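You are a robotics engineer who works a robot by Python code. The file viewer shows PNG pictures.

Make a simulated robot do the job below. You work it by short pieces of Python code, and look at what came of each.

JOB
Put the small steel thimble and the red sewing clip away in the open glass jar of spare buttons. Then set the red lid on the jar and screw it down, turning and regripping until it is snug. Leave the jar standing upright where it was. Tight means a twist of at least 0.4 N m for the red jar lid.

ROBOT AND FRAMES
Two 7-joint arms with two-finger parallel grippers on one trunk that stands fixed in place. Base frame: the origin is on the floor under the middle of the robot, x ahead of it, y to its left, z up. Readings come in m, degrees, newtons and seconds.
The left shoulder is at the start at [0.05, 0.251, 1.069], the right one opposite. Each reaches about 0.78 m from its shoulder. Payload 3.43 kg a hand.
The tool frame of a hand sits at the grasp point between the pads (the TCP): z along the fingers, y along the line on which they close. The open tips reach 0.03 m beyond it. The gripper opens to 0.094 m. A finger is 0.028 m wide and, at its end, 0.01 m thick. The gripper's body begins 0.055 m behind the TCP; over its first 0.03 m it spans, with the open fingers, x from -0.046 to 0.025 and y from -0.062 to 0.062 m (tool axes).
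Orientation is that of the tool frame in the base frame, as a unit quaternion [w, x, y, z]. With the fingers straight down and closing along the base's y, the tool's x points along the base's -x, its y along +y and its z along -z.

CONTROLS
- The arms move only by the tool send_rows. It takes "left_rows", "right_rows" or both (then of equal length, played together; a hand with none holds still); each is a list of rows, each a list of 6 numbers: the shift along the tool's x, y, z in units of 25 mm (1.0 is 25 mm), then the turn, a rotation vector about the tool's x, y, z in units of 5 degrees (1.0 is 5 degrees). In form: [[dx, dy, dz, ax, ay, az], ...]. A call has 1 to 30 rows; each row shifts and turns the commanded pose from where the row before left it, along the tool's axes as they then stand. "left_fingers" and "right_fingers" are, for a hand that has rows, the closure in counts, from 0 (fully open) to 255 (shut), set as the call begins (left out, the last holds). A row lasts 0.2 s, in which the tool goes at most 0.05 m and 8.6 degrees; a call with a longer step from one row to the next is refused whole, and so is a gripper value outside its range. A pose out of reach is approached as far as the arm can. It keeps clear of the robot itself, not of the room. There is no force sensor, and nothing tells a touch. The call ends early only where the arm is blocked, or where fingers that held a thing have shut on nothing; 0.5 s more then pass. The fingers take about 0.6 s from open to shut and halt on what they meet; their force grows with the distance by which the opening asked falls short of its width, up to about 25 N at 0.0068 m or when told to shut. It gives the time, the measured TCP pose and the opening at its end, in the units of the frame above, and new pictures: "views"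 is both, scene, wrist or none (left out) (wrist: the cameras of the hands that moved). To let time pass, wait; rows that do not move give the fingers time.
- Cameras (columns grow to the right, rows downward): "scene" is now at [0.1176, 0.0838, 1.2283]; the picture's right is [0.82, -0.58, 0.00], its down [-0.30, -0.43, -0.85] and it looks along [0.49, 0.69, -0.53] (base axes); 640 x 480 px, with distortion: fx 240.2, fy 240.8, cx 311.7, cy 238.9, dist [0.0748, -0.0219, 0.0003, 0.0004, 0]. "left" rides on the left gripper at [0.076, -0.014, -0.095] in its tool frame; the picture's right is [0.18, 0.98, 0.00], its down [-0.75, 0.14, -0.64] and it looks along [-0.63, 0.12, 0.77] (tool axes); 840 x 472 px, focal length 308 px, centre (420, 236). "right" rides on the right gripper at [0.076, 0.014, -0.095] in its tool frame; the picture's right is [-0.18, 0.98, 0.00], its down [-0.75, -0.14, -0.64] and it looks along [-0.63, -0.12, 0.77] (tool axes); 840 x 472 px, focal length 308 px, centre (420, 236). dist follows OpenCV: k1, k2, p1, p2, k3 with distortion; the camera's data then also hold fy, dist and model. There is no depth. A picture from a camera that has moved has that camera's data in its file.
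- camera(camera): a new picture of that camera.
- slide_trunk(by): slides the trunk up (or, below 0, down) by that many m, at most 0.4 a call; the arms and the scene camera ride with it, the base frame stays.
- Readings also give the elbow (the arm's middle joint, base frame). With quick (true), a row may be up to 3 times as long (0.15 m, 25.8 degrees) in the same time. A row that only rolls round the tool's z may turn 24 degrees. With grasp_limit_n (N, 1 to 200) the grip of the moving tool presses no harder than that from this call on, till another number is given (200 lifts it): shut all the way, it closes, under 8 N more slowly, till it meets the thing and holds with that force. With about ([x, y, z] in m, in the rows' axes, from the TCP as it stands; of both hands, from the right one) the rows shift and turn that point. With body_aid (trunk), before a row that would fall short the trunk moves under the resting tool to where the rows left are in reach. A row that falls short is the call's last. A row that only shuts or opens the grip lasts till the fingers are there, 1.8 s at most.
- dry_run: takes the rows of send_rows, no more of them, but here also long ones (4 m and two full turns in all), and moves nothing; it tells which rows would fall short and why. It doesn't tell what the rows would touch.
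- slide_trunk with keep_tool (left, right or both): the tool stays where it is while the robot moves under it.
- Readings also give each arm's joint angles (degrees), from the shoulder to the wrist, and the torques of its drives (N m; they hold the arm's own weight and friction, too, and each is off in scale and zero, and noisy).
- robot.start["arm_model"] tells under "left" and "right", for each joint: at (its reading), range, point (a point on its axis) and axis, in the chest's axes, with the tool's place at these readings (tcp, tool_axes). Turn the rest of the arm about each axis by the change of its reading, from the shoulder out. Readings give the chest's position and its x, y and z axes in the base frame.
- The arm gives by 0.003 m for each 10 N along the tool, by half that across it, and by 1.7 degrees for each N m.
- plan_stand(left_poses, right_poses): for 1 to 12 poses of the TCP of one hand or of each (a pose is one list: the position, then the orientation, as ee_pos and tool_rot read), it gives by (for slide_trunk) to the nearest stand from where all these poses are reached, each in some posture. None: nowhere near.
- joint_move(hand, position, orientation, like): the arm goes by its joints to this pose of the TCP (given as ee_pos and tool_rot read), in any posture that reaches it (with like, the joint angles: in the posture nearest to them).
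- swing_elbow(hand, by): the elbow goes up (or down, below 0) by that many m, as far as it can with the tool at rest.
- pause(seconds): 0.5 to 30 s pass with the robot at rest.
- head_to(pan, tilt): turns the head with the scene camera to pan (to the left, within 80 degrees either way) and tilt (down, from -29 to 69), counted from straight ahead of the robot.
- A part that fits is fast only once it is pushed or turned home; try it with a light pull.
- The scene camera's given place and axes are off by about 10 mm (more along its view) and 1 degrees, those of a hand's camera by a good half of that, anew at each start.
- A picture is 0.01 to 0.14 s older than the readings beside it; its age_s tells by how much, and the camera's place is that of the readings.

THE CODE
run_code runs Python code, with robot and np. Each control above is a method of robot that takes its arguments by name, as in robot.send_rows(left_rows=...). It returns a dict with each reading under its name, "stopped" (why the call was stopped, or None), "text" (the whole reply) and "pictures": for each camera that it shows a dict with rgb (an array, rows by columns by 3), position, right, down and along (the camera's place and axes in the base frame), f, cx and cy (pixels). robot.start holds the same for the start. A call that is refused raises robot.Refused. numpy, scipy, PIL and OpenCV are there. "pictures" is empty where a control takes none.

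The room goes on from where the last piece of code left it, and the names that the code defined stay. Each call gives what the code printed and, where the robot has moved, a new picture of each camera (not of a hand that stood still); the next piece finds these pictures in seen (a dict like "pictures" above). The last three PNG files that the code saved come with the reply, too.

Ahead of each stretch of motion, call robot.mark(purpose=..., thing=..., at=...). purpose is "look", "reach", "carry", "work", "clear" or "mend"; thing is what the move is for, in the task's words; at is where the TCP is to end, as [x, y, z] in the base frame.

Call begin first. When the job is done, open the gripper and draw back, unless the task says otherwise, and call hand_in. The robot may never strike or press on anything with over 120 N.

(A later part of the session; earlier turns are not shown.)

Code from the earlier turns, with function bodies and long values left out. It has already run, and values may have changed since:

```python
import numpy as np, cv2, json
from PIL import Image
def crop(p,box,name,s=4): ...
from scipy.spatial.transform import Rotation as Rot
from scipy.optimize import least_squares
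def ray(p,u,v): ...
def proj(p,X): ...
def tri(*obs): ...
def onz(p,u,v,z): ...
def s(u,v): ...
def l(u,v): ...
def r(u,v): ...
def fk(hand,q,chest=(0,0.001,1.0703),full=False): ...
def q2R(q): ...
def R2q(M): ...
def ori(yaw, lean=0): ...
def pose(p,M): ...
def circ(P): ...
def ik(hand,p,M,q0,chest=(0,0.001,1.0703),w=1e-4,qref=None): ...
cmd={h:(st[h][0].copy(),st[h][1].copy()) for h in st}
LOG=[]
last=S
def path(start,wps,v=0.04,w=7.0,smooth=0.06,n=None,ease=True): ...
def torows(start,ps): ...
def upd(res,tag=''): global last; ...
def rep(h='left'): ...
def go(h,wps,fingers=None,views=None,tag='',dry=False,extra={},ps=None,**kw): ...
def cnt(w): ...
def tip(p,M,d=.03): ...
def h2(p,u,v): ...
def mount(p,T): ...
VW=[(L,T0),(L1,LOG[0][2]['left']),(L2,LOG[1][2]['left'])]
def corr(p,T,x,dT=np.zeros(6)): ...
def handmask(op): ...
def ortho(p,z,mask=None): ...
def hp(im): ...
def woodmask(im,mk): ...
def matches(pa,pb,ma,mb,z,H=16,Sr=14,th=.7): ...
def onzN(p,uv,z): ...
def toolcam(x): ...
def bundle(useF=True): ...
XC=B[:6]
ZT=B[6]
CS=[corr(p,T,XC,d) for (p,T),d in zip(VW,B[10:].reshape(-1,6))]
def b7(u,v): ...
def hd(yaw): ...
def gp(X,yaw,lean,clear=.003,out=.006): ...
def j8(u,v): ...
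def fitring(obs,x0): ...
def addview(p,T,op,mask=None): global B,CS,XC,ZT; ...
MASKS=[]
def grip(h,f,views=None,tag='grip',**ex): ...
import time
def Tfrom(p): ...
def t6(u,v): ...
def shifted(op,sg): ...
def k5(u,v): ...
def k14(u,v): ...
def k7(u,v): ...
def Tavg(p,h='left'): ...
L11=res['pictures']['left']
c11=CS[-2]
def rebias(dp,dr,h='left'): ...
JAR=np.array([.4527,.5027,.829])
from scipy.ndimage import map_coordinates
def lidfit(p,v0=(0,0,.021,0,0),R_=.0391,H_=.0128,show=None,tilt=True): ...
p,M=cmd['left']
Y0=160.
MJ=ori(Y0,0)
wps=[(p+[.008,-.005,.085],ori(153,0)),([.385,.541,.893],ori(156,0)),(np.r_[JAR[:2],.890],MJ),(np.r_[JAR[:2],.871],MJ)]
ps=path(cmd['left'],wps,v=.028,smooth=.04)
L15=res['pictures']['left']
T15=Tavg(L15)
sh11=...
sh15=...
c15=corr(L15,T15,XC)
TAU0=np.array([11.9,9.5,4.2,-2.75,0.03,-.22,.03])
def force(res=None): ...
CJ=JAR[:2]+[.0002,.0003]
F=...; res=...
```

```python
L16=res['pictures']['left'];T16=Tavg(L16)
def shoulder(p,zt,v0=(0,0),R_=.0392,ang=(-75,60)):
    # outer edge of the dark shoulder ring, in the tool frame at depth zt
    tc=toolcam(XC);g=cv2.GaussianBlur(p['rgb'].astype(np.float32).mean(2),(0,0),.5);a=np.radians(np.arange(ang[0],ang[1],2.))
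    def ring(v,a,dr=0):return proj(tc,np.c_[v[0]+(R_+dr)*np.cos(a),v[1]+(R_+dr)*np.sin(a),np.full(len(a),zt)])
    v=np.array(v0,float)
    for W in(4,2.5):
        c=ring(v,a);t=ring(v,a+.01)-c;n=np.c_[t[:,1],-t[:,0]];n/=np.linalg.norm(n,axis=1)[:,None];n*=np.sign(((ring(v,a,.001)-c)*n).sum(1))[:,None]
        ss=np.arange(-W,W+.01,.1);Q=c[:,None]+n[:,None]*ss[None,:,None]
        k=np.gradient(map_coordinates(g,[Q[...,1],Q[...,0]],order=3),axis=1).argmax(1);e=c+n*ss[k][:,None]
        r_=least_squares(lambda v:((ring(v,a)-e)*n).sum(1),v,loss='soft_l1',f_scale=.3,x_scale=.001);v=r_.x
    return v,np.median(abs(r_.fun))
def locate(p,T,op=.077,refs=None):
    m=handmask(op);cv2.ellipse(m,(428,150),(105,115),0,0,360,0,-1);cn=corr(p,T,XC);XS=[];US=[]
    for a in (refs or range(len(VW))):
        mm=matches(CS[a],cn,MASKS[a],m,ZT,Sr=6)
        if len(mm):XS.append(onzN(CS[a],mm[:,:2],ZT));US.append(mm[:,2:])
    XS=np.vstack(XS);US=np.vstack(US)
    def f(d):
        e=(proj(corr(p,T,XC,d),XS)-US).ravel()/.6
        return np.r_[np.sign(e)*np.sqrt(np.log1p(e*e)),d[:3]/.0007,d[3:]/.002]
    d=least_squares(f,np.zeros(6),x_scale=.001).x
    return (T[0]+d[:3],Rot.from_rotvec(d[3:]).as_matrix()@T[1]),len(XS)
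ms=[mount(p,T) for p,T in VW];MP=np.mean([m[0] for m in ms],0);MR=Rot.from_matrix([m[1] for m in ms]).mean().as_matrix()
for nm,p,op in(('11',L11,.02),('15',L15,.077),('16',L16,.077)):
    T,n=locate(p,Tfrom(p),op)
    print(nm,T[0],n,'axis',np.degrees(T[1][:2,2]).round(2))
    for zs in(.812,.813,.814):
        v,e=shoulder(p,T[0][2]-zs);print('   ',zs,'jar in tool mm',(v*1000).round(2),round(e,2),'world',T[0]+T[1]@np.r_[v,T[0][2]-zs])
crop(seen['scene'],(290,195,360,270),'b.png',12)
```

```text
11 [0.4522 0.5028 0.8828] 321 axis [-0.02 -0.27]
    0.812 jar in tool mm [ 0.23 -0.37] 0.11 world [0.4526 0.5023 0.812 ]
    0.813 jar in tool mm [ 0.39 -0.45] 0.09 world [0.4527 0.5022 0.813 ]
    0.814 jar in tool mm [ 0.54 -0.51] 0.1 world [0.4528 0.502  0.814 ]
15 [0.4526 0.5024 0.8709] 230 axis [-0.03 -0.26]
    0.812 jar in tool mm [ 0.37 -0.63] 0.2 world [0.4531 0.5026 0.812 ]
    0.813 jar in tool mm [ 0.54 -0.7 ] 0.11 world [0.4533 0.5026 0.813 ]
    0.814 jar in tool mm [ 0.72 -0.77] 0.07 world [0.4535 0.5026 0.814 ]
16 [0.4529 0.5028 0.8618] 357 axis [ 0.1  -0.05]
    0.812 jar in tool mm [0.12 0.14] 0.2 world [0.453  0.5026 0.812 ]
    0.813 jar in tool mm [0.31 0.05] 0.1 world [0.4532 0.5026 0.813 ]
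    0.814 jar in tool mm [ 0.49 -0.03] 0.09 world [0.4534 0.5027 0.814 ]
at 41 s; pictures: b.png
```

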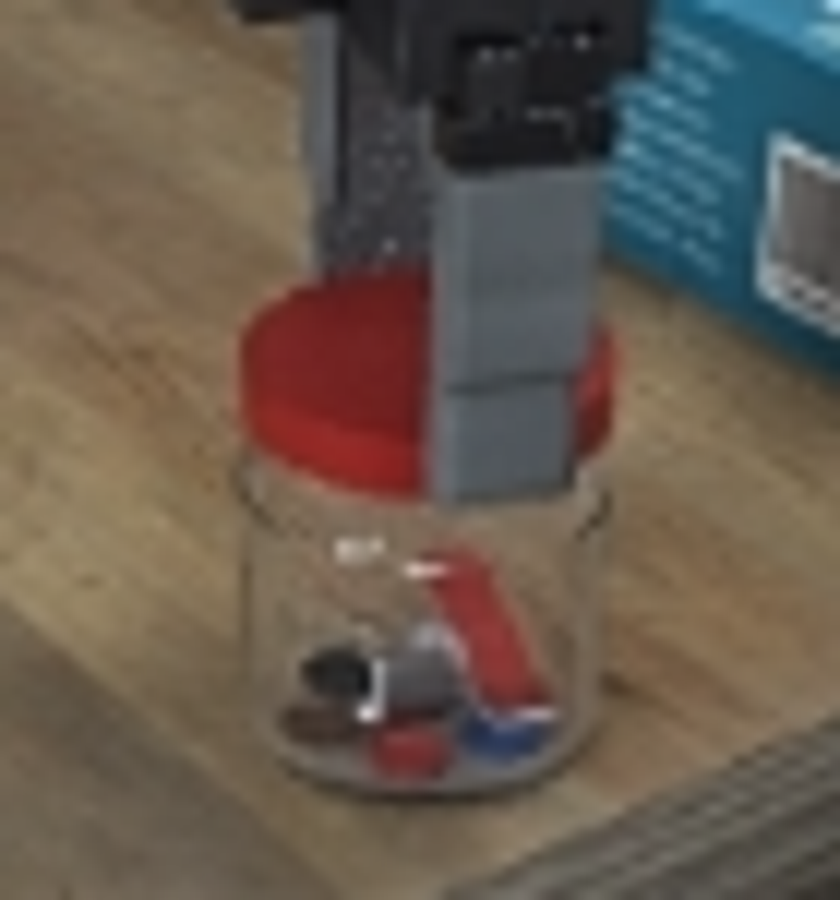

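```python
TURN=0;SCS=[]
def roll(degs,views='both',tag='roll',fingers=None):
    global TURN
    rows=[[0,0,0,0,0,d/5] for d in degs];a=dict(left_rows=rows)
    if views:a['views']=views
    if fingers is not None:a['left_fingers']=fingers
    res=robot.send_rows(**a);p,M=cmd['left'];cmd['left']=(p,M@Rot.from_euler('z',sum(degs),degrees=True).as_matrix());TURN+=sum(degs)
    upd(res,tag);print('TURN',TURN);rep()
    if res['stopped']:print(res['text'])
    return res
def look(res,n=4):
    force(res);p=res['pictures']['left'];lidfit(p,tilt=False)
    try:
        T,k=locate(p,Tavg(p))
    except Exception as ex: T,k=Tavg(p),0
    v,e=shoulder(p,T[0][2]-.8135);print('  true tcp',T[0],k,'axis',np.degrees(T[1][:2,2]).round(2),'jar in tool',(v*1000).round(2),round(e,2))
    if 'scene' in res['pictures']:
        SCS.append(res['pictures']['scene']['rgb'])
        Image.fromarray(np.hstack([cv2.resize(x[208:268,302:348],None,fx=10,fy=10,interpolation=cv2.INTER_CUBIC) for x in ([SCS[0]]+SCS[1:][-(n-1):])])).save('b.png')
SCS.append(seen['scene']['rgb'])
robot.mark(purpose='work',thing='red lid',at=[float(CJ[0]),float(CJ[1]),.855])
res=roll([10,15,20,15]);look(res)
```

```text
TURN 60
left t 42.5 stop None pos [0.4515 0.5035 0.8596] err mm [-1.4  0.5  0.6] rot err [ 0.25 -0.06 -0.34] open 0.077
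  q [-38.3, 122.4, 25.8, 77.4, 118.3, -80.1, 102.3] tau [10.18, 9.69, 4.13, -2.69, 0.11, -0.12, -0.02] chest [-0.0002, -0.0006, 0.9695] elbow [0.1678, 0.4981, 1.0905]
  F on world [ 2.3 -0.1 -2. ] M [-0.07  0.32 -0.05]
lid in tool mm [-0.49 -0.14 20.81] tilt [0. 0.] res 0.24
  true tcp [0.452  0.5029 0.8595] 193 axis [0.16 0.23] jar in tool [ 0.72 -0.49] 0.1
at 42 s; pictures: scene, left, b.png
```

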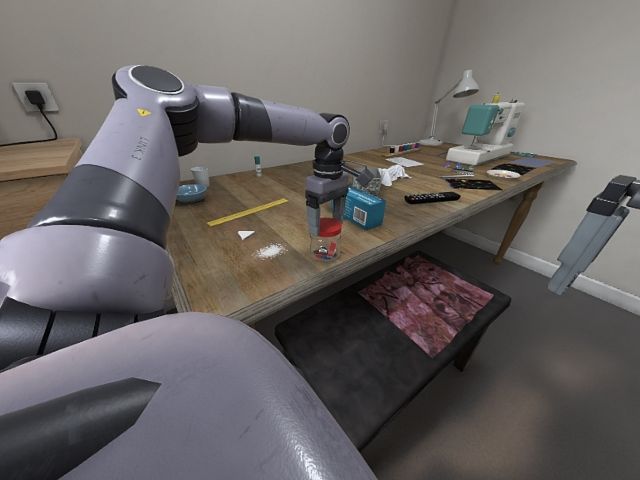

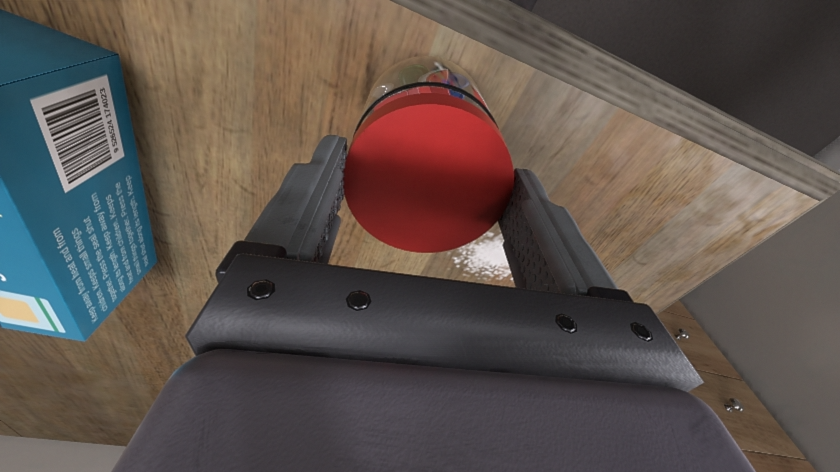

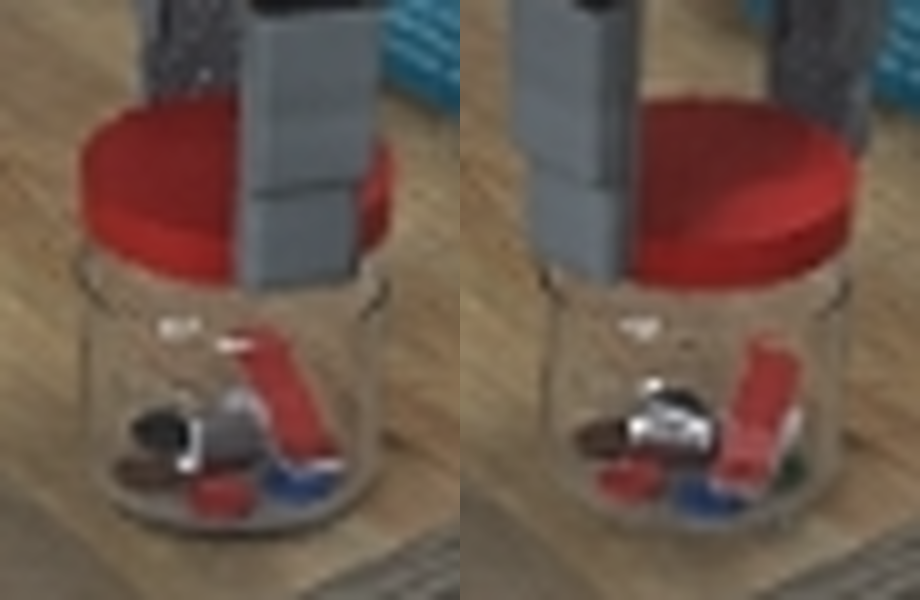

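```python
p,M=cmd['left']
res=go('left',[(np.r_[CJ,.855],M)],n=2,views='both',tag='lid2');look(res)
```

```text
left t 43.2 stop None pos [0.4524 0.5036 0.8588] err mm [-0.5  0.6  3.8] rot err [ 0.1  -0.24 -0.02] open 0.077
  q [-38.3, 122.2, 25.7, 77.7, 118.1, -79.7, 102.6] tau [7.99, 7.64, 2.63, -1.55, -0.05, -0.28, 0.0] chest [-0.0004, -0.0008, 0.9695] elbow [0.1667, 0.499, 1.0902]
  F on world [ 0.2 -0.4 -7.7] M [ 0.12  0.08 -0.03]
lid in tool mm [-0.46 -0.13 20.77] tilt [0. 0.] res 0.23
  true tcp [0.4524 0.5029 0.8589] 192 axis [0.23 0.11] jar in tool [ 0.61 -0.43] 0.09
at 43 s; pictures: scene, b.png
```

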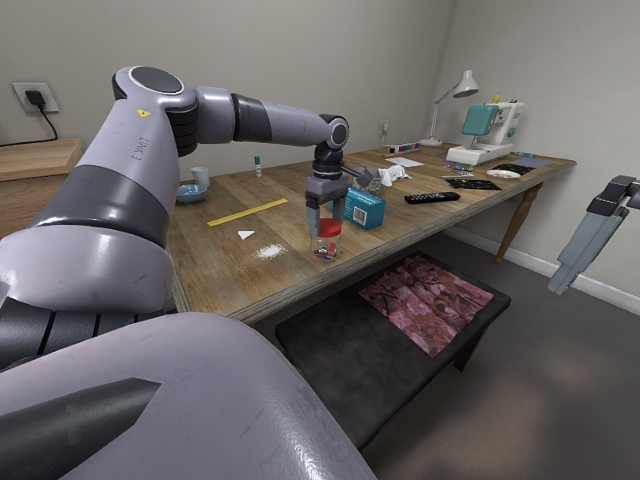

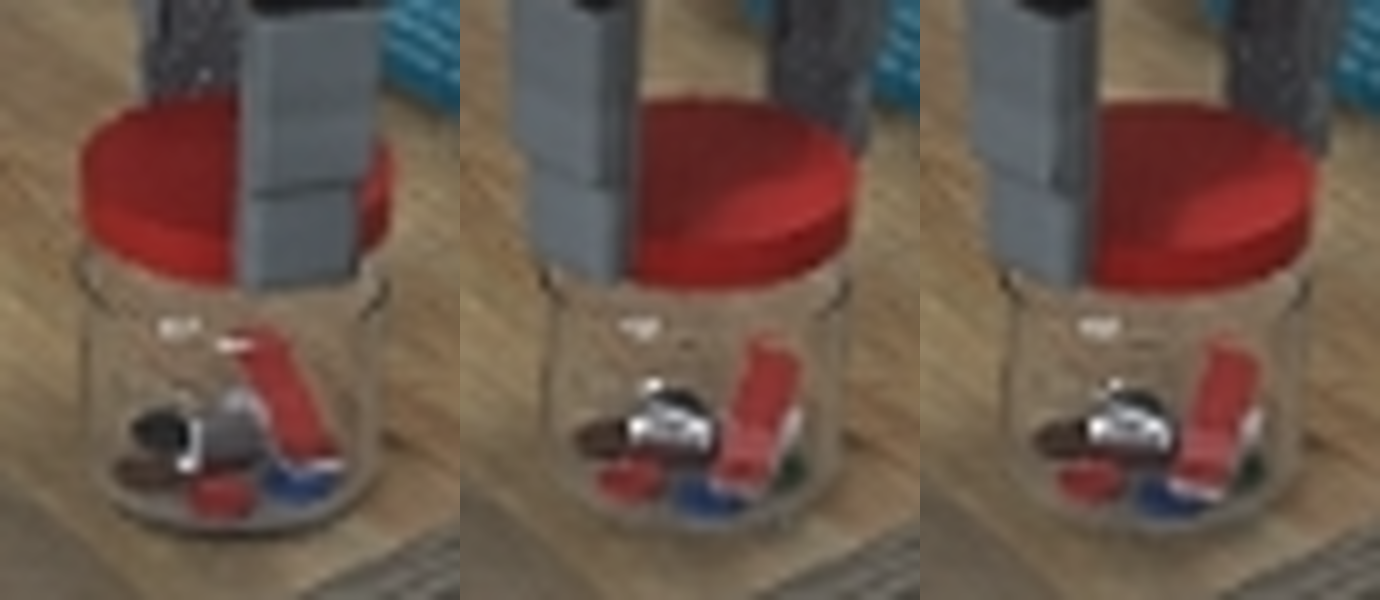

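```python
res=roll([8,14,8]);look(res)
```

```text
TURN 90
left t 44.2 stop None pos [0.4525 0.5038 0.8567] err mm [-0.4  0.8  1.7] rot err [ 0.13 -0.19 -0.27] open 0.077
  q [-39.7, 120.6, 28.9, 77.7, 116.0, -81.2, 73.1] tau [9.52, 8.44, 3.67, -2.47, -0.07, -0.38, -0.02] chest [-0.0001, -0.0006, 0.9694] elbow [0.1654, 0.5036, 1.0798]
  F on world [ 0.1  0.4 -3. ] M [-0.    0.16 -0.05]
lid in tool mm [-0.34 -0.21 20.5 ] tilt [0. 0.] res 0.31
  true tcp [0.4527 0.5035 0.8575] 349 axis [0.24 0.15] jar in tool [ 0.69 -0.5 ] 0.1
at 44 s; pictures: scene, left, b.png
```

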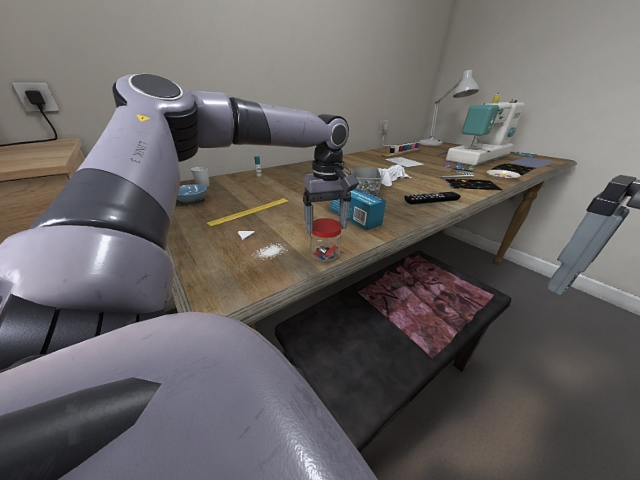

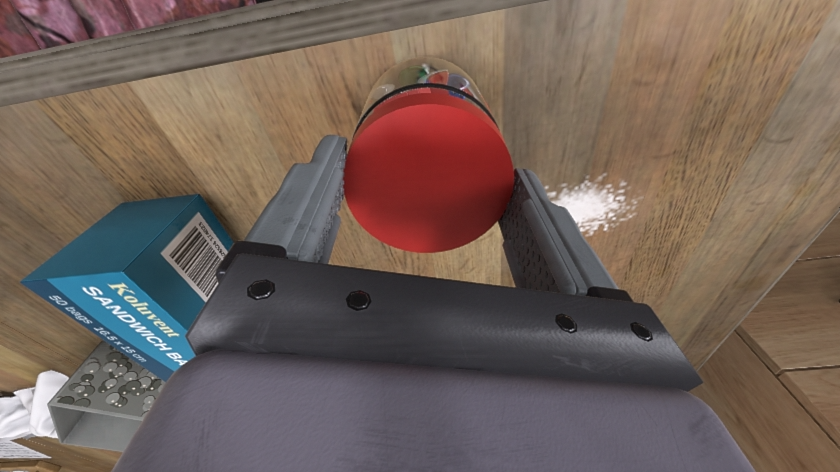

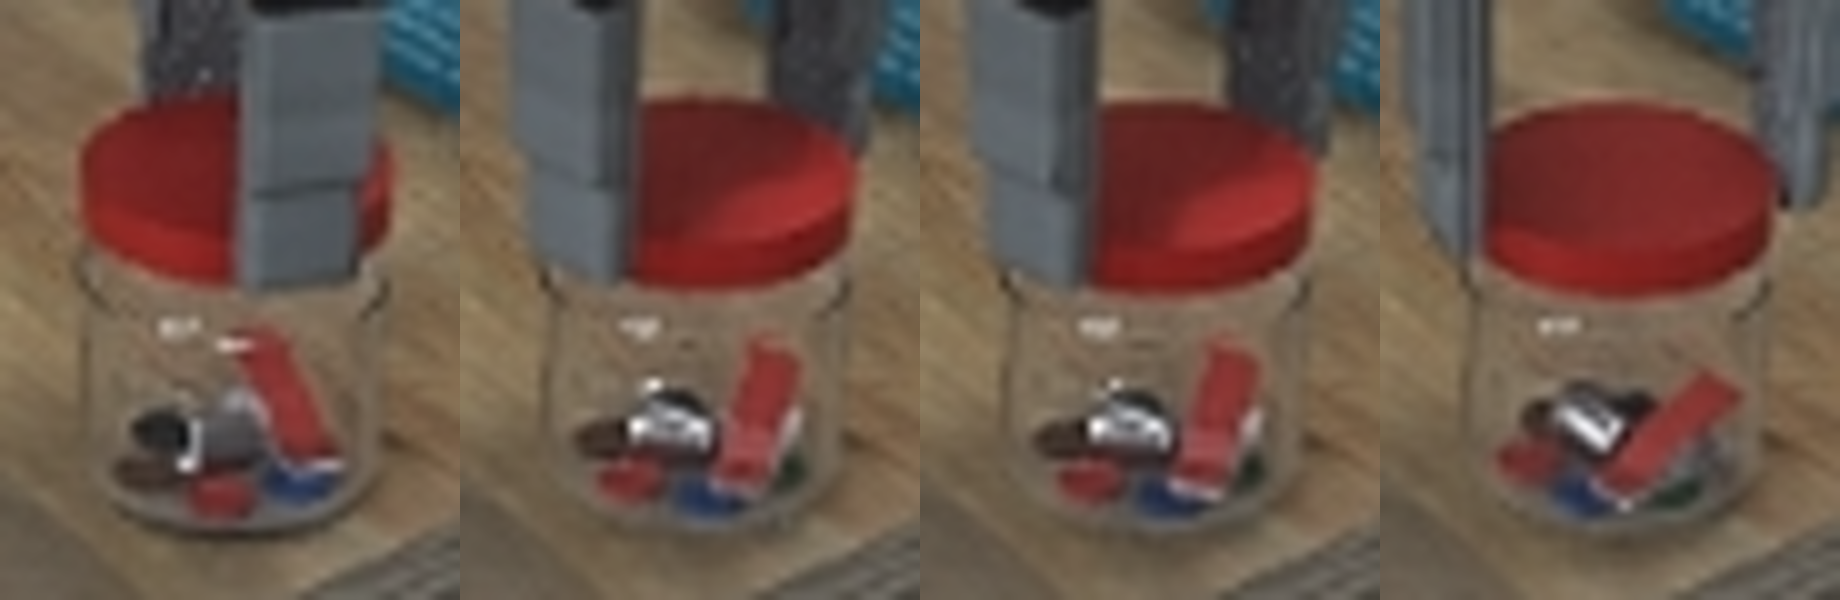

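```python
LA=res['pictures']['left']
p,M=cmd['left']
res=go('left',[(np.r_[CJ,.849],M)],n=5,ease=False,views='both',tag='lid3');look(res)
time.sleep(1.0)
LBp=robot.camera(camera='left')['pictures']['left'];print(locate(LBp,Tfrom(LBp))[0][0])
ims=[L16]+[x[1]['pictures']['left'] for x in LOG[-4:]]+[LBp]
Image.fromarray(np.vstack([np.hstack([cv2.resize(x['rgb'][50:135,350:510],None,fx=5,fy=5,interpolation=cv2.INTER_CUBIC) for x in ims[i:i+2]]) for i in(0,2,4)])).save('a.png')
```

```text
left t 45.4 stop None pos [0.4527 0.504  0.8555] err mm [-0.2  1.   6.5] rot err [ 0.2  -0.28 -0.27] open 0.077
  q [-40.1, 120.6, 28.9, 77.8, 115.8, -80.6, 73.1] tau [6.49, 8.2, 2.76, -1.63, 0.07, 0.61, 0.03] chest [-0.0004, -0.0003, 0.9701] elbow [0.168, 0.5024, 1.0782]
  F on world [  5.9  -0.9 -11.4] M [0.07 0.25 0.  ]
lid in tool mm [-0.25 -0.23 20.44] tilt [0. 0.] res 0.37
  true tcp [0.4523 0.5027 0.856 ] 349 axis [0.36 0.21] jar in tool [ 0.56 -0.4 ] 0.12
[0.4533 0.5034 0.8554]
at 45 s; pictures: scene, b.png, a.png
```

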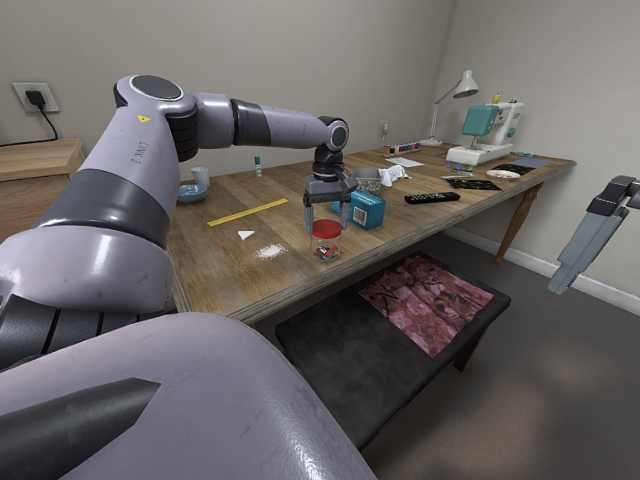

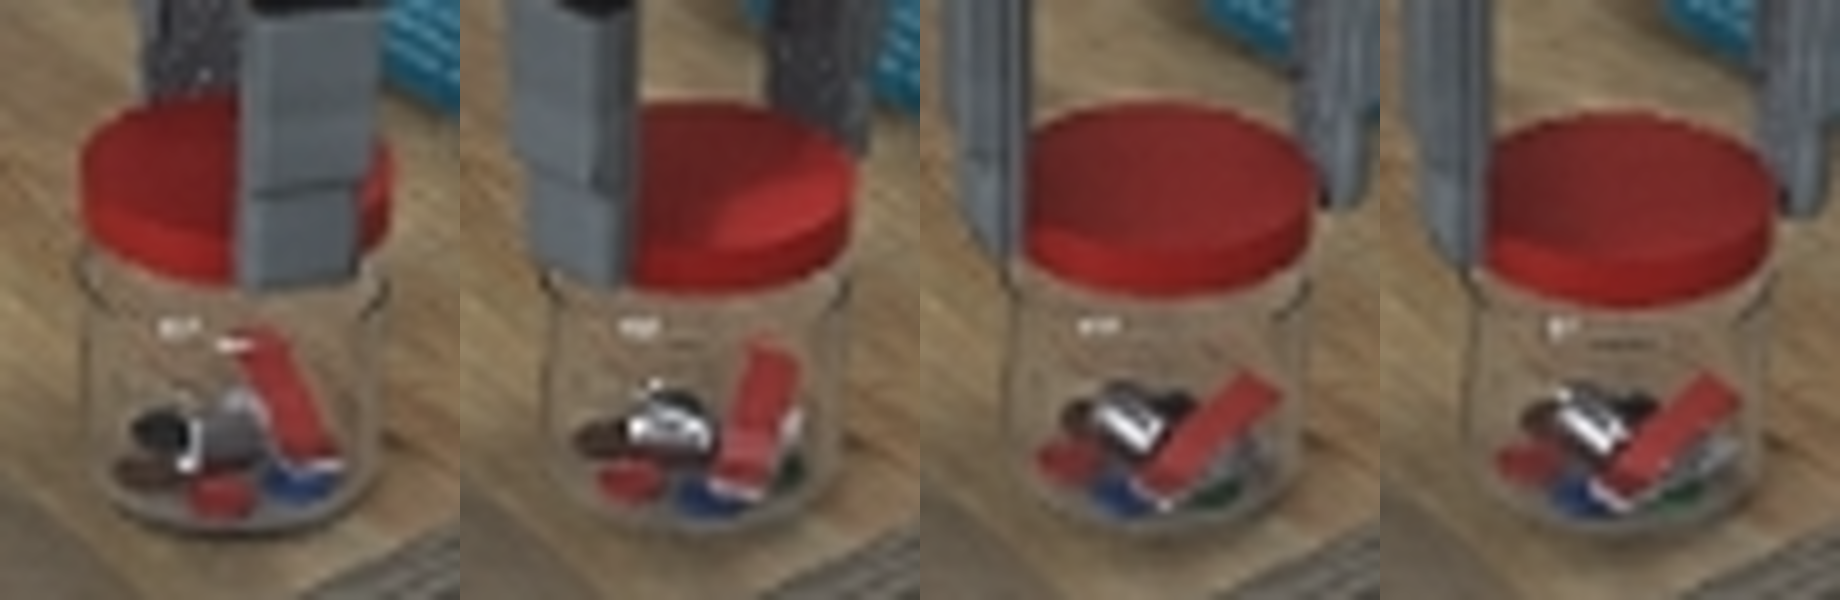

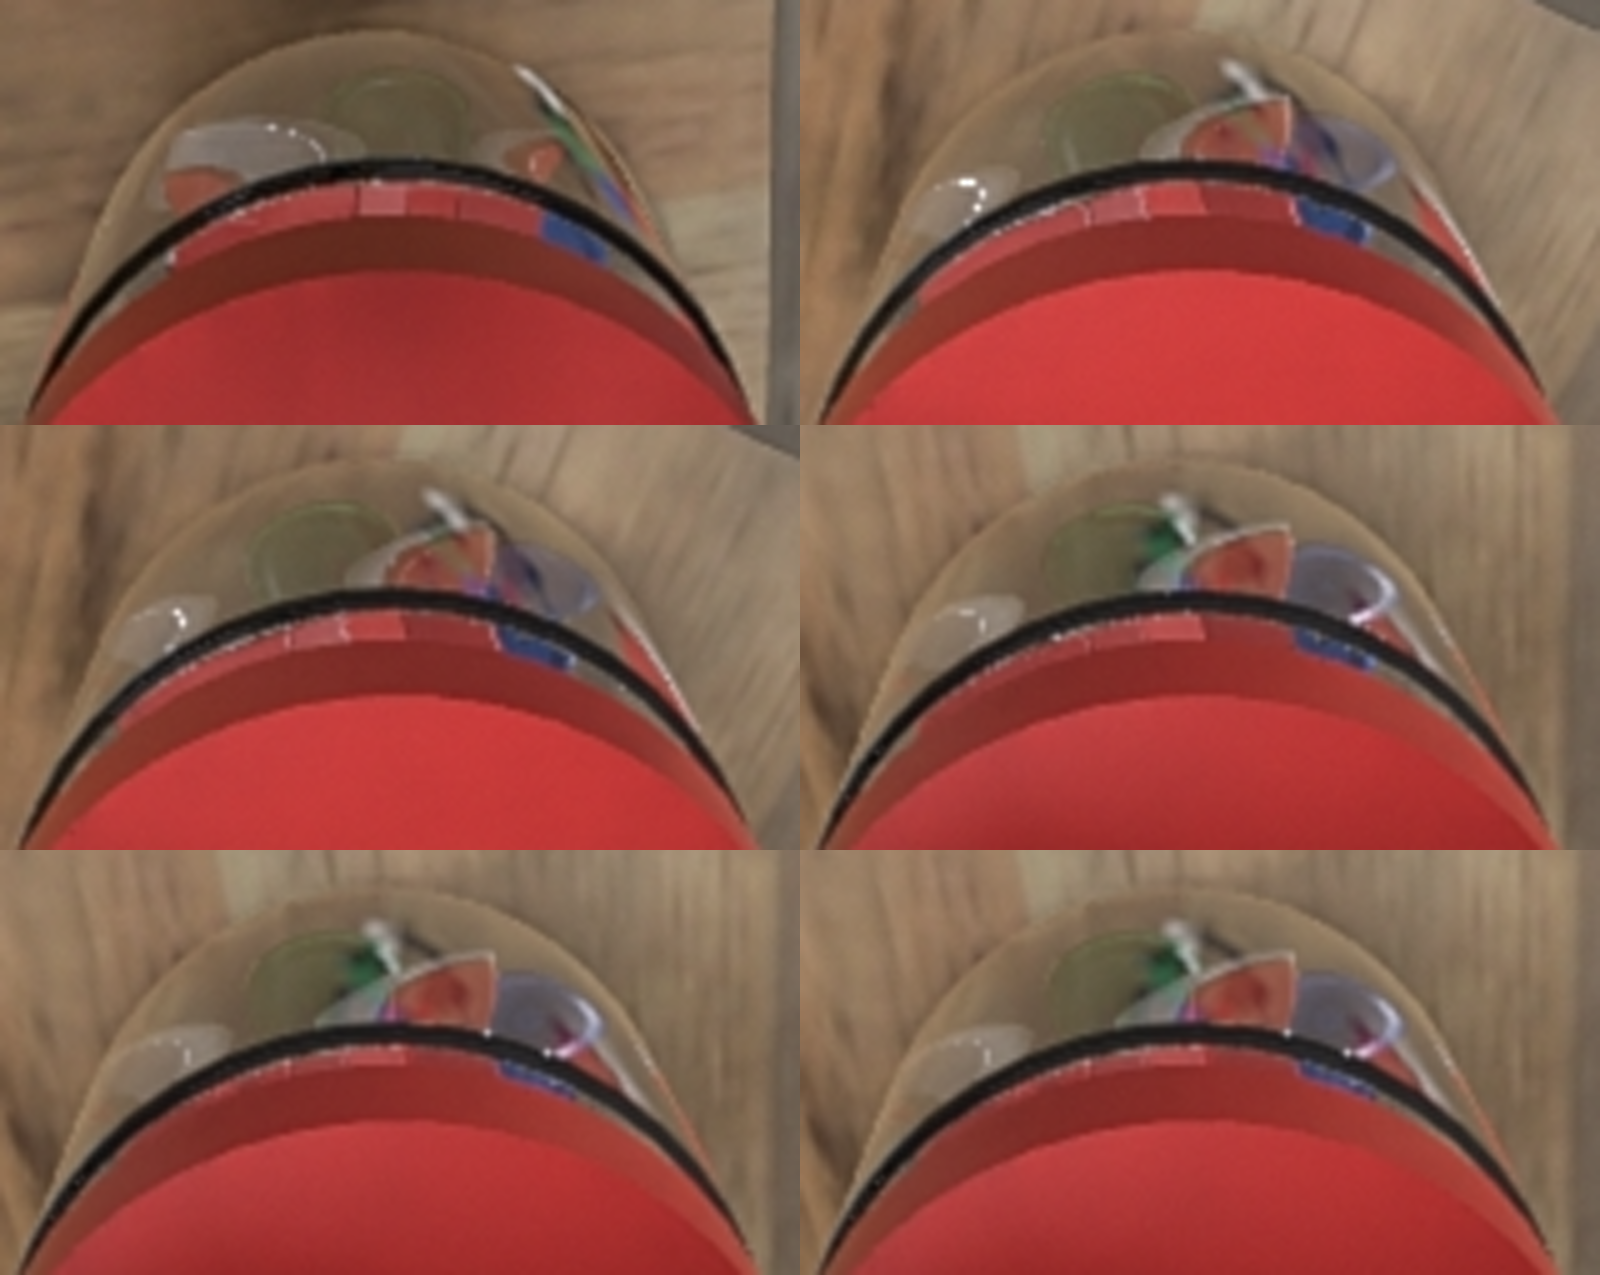

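```python
def strip(ims,name='a.png'):
    ims=list(ims)+[ims[-1]]*(len(ims)%2)
    Image.fromarray(np.vstack([np.hstack([cv2.resize(x['rgb'][50:135,350:510],None,fx=5,fy=5,interpolation=cv2.INTER_CUBIC) for x in ims[i:i+2]]) for i in range(0,len(ims),2)])).save(name)
res=roll([8,14,8]);look(res);strip([LBp,res['pictures']['left']])
```

```text
TURN 120
left t 46.4 stop None pos [0.4546 0.5034 0.8534] err mm [1.7 0.4 4.4] rot err [-0.06 -0.51  0.24] open 0.077
  q [-41.6, 119.6, 31.9, 77.5, 114.3, -81.8, 44.0] tau [6.44, 8.15, 2.52, -1.74, 0.12, -0.49, -0.08] chest [-0.0001, -0.0001, 0.97] elbow [0.164, 0.5051, 1.0734]
  F on world [ 1.2 -0.3 -8.2] M [-0.04  0.46 -0.11]
lid in tool mm [ 0.68 -0.34 19.4 ] tilt [ 0. -0.] res 0.53
  true tcp [0.4548 0.5029 0.854 ] 414 axis [ 0.48 -0.07] jar in tool [ 0.91 -0.55] 0.15
at 46 s; pictures: scene, left, b.png, a.png
```

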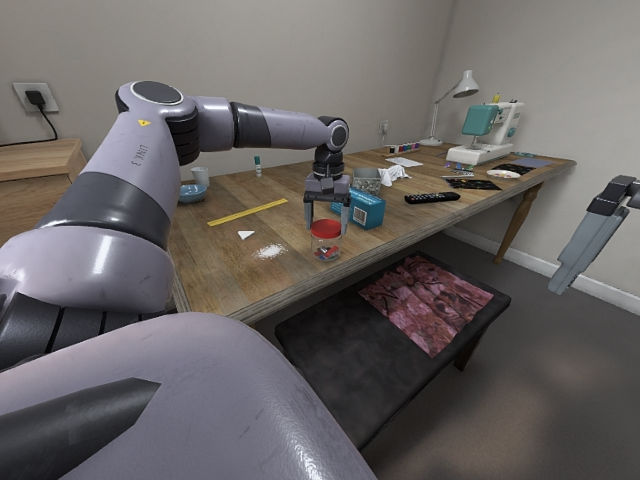

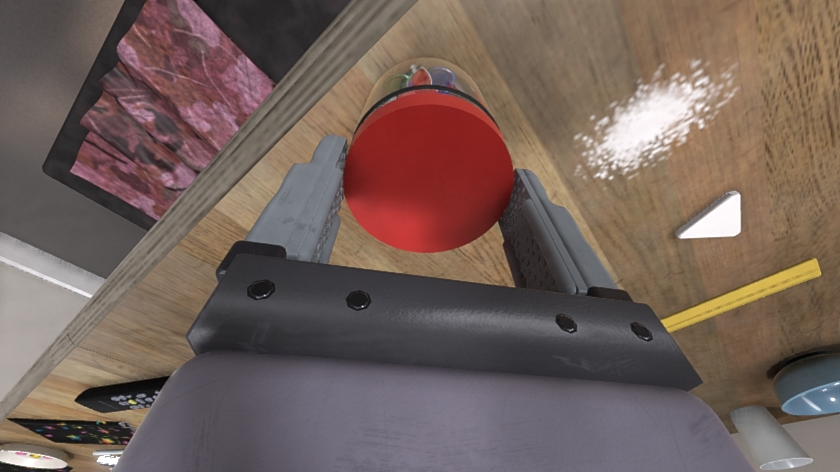

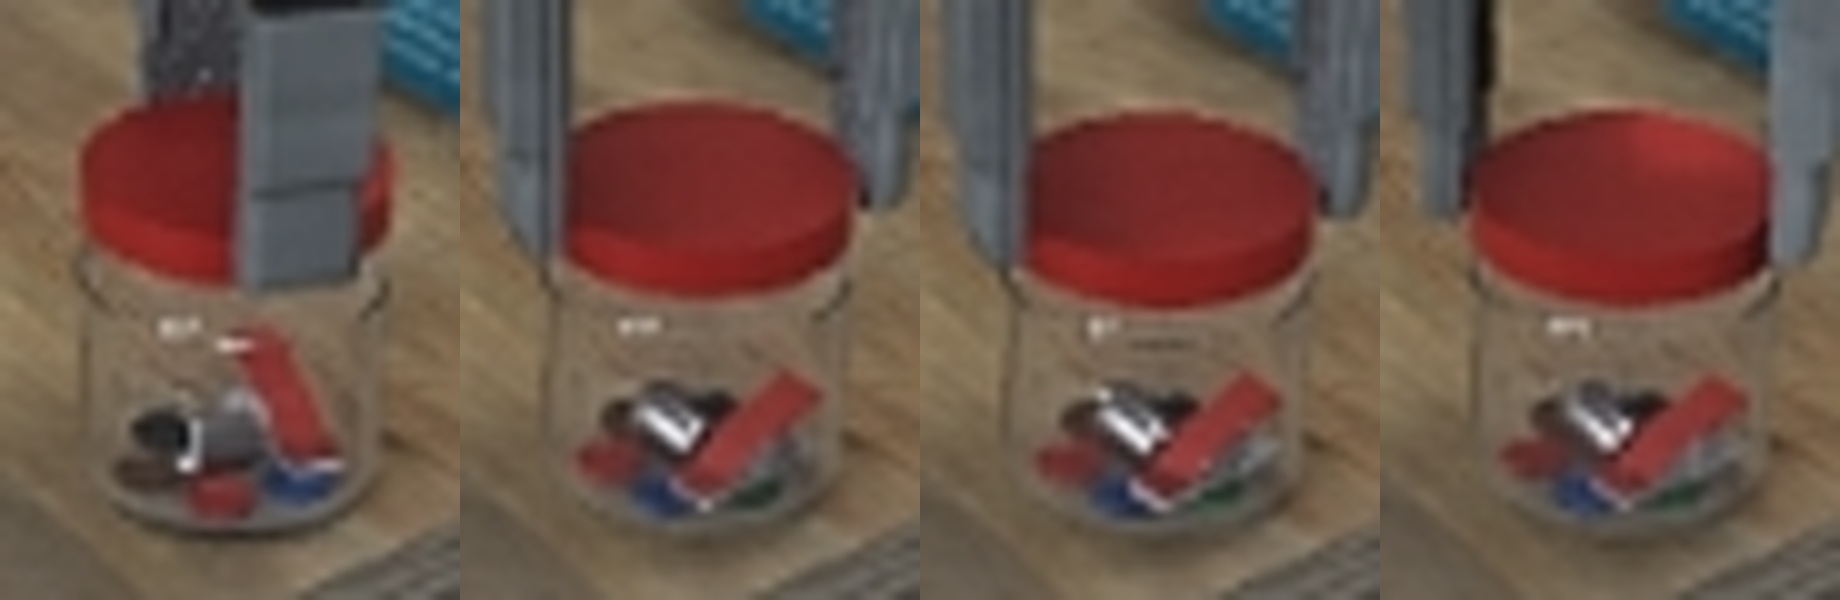

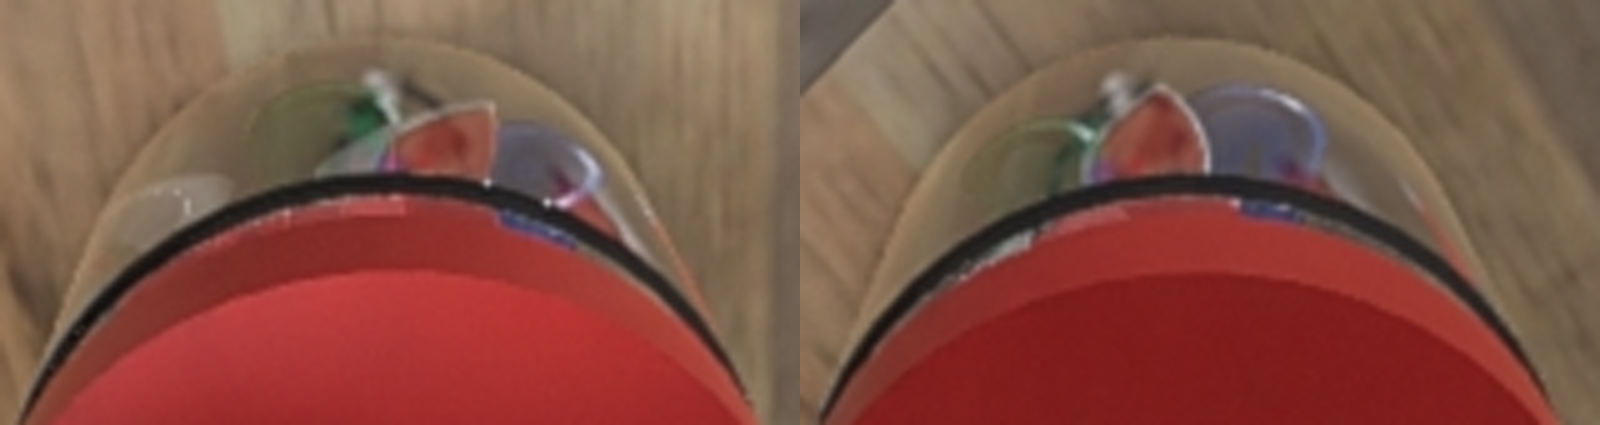

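```python
def screw(degs,dz,views='both',tag='screw'):
    # first row also presses down by dz
    global TURN
    rows=[[0,0,dz/.025,0,0,degs[0]/5]]+[[0,0,0,0,0,d/5] for d in degs[1:]]
    res=robot.send_rows(left_rows=rows,views=views);p,M=cmd['left']
    cmd['left']=(p+dz*M[:,2],M@Rot.from_euler('z',sum(degs),degrees=True).as_matrix());TURN+=sum(degs)
    upd(res,tag);print('TURN',TURN);rep()
    if res['stopped']:print(res['text'])
    return res
prev=res['pictures']['left']
res=screw([3,10,15,18,18,16,10],.0025);look(res);strip([prev,res['pictures']['left']])
```

```text
TURN 210
left t 48.2 stop None pos [0.4542 0.5026 0.8538] err mm [ 1.3 -0.4  7.3] rot err [-0.44 -0.68 -0.05] open 0.077
  q [-45.2, 117.0, 38.8, 77.6, 110.7, -84.3, -45.2] tau [5.38, 6.42, 1.03, -1.21, -0.26, -1.33, -0.07] chest [-0.0001, -0.0004, 0.9701] elbow [0.1654, 0.5103, 1.0641]
  F on world [ -4.7   0.1 -10.2] M [ 0.28  0.14 -0.1 ]
lid in tool mm [ 0.27 -0.52 19.4 ] tilt [ 0. -0.] res 0.38
  true tcp [0.4547 0.5023 0.8544] 100 axis [ 0.66 -0.42] jar in tool [ 0.61 -0.49] 0.1
at 48 s; pictures: scene, left, b.png, a.png
```

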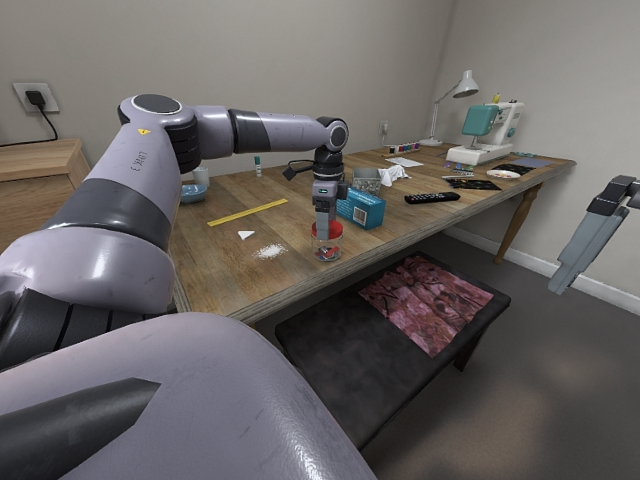

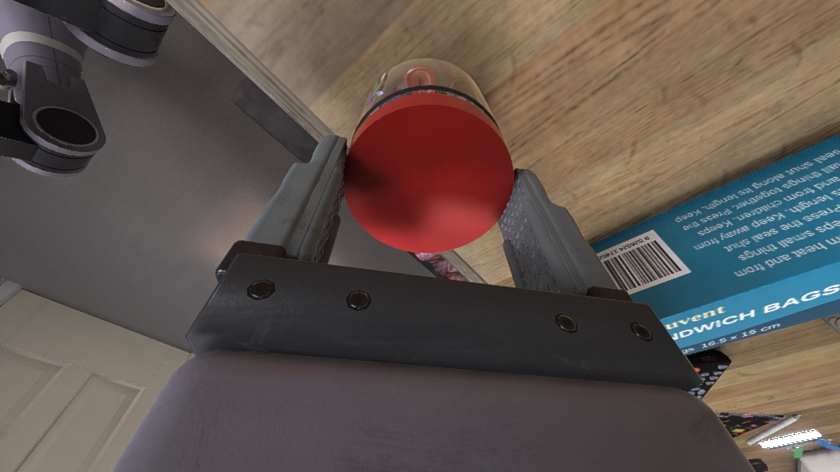

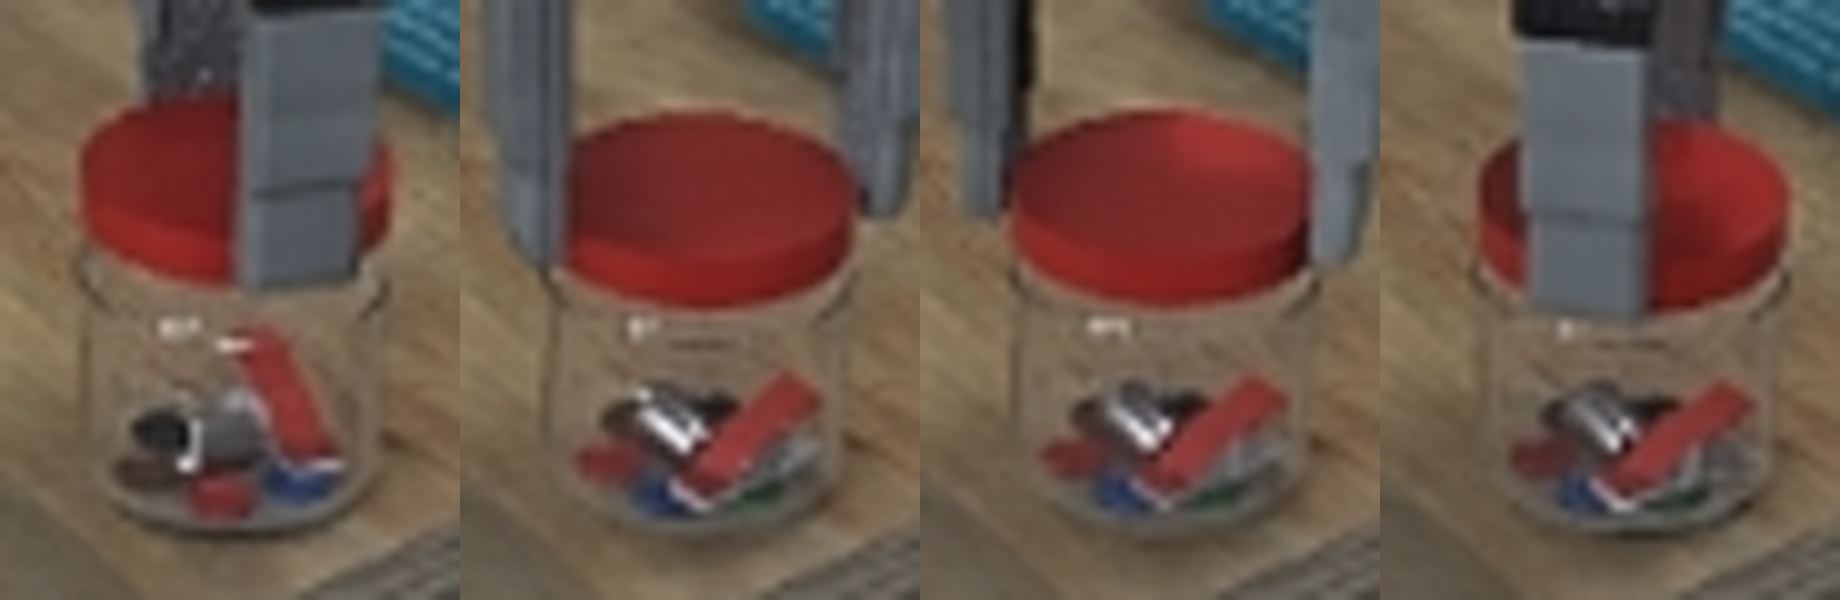

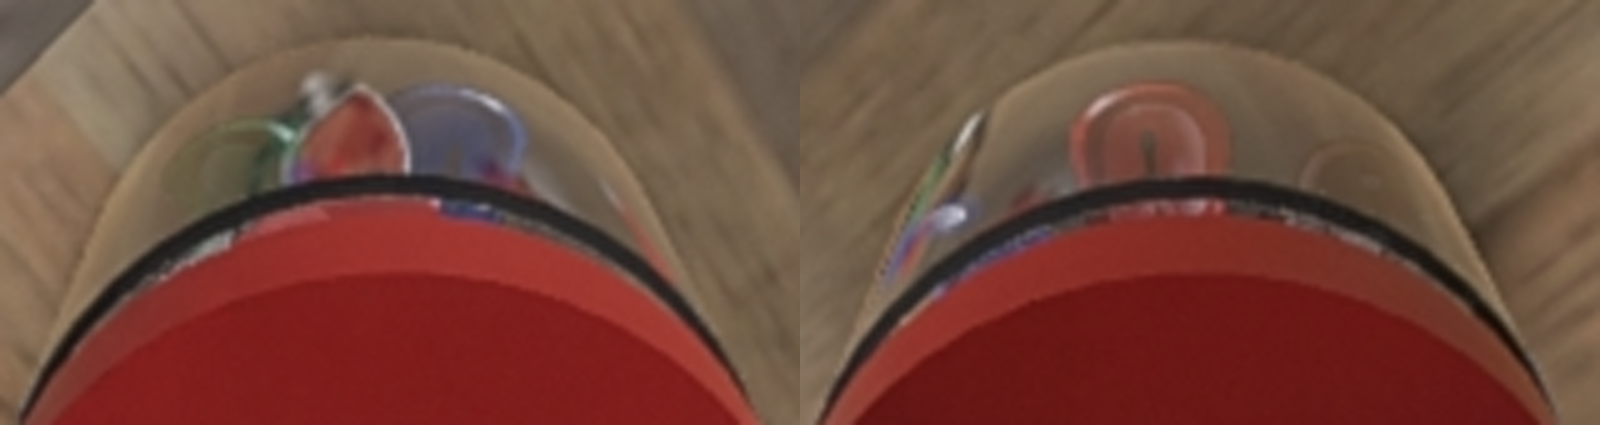

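```python
def screw(degs,d=(0,0,0),views='both',tag='screw'):
    global TURN
    p,M=cmd['left'];d=np.array(d,float)
    rows=[[float(x) for x in M.T@d/.025]+[0,0,degs[0]/5]]+[[0,0,0,0,0,x/5] for x in degs[1:]]
    res=robot.send_rows(left_rows=rows,views=views)
    cmd['left']=(p+d,M@Rot.from_euler('z',sum(degs),degrees=True).as_matrix());TURN+=sum(degs)
    upd(res,tag);print('TURN',TURN);rep()
    if res['stopped']:print(res['text'])
    return res
prev=res['pictures']['left']
print(robot.dry_run(left_rows=[[0,0,0,0,0,x/5] for x in [7,15,18,18,18,18,14,8]])['text'])
res=screw([7,15,18,18,18,18,14,8],[.001,0,0]);look(res);strip([prev,res['pictures']['left']]);print(res['text'])
```

```text
every row is in reach
TURN 326
left t 50.4 stop None pos [0.456  0.5024 0.8531] err mm [ 2.1 -0.6  6.6] rot err [ 0.    0.   -0.22] open 0.077
  q [-50.7, 115.4, 47.0, 77.0, 106.9, -87.5, -160.3] tau [7.18, 4.86, 1.97, -2.06, -0.64, 0.06, -0.07] chest [-0.0003, -0.0005, 0.9706] elbow [0.1669, 0.5121, 1.0498]
  F on world [ -2.4   2.4 -10.4] M [ 0.1  -0.79 -0.1 ]
lid in tool mm [-0.32 -0.08 20.  ] tilt [0. 0.] res 0.36
  true tcp [0.4561 0.5016 0.8533] 159 axis [0.01 0.1 ] jar in tool [ 0.56 -0.37] 0.1
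clock: 50.4
left_ee_pos: [0.456, 0.5024, 0.8531]
left_tool_rot: [0.0, 0.993, 0.12, 0.0]
left_opening: 0.077
left_joint angles: [-50.7, 115.4, 47.0, 77.0, 106.9, -87.5, -160.3]
left_joint torques: [7.18, 4.86, 1.97, -2.06, -0.64, 0.06, -0.07]
left_elbow: [0.1669, 0.5121, 1.0498]
right_ee_pos: [0.4, 0.051, 0.9972]
right_tool_rot: [0.0, 0.001, 1.0, 0.0]
right_opening: 0.0942
right_joint angles: [109.3, -5.6, -71.4, 66.7, -77.8, 112.2, -102.0]
right_joint torques: [13.37, 2.29, 5.71, -0.99, -0.03, 0.05, -0.01]
right_elbow: [0.3292, -0.2017, 1.0734]
left joints allow a turn about the tool's z of: [10.0, -350.0]
trunk travel left (down, up): [-0.185, 0.246]
chest position: [-0.0003, -0.0005, 0.9706]
chest axes: [[1.0, 0.0, 0.0008], [0.0, 1.0, 0.0013], [-0.0008, -0.0013, 1.0]]
head pan, tilt: [54.7, 31.7]
at 50 s; pictures: scene, left, b.png, a.png
```

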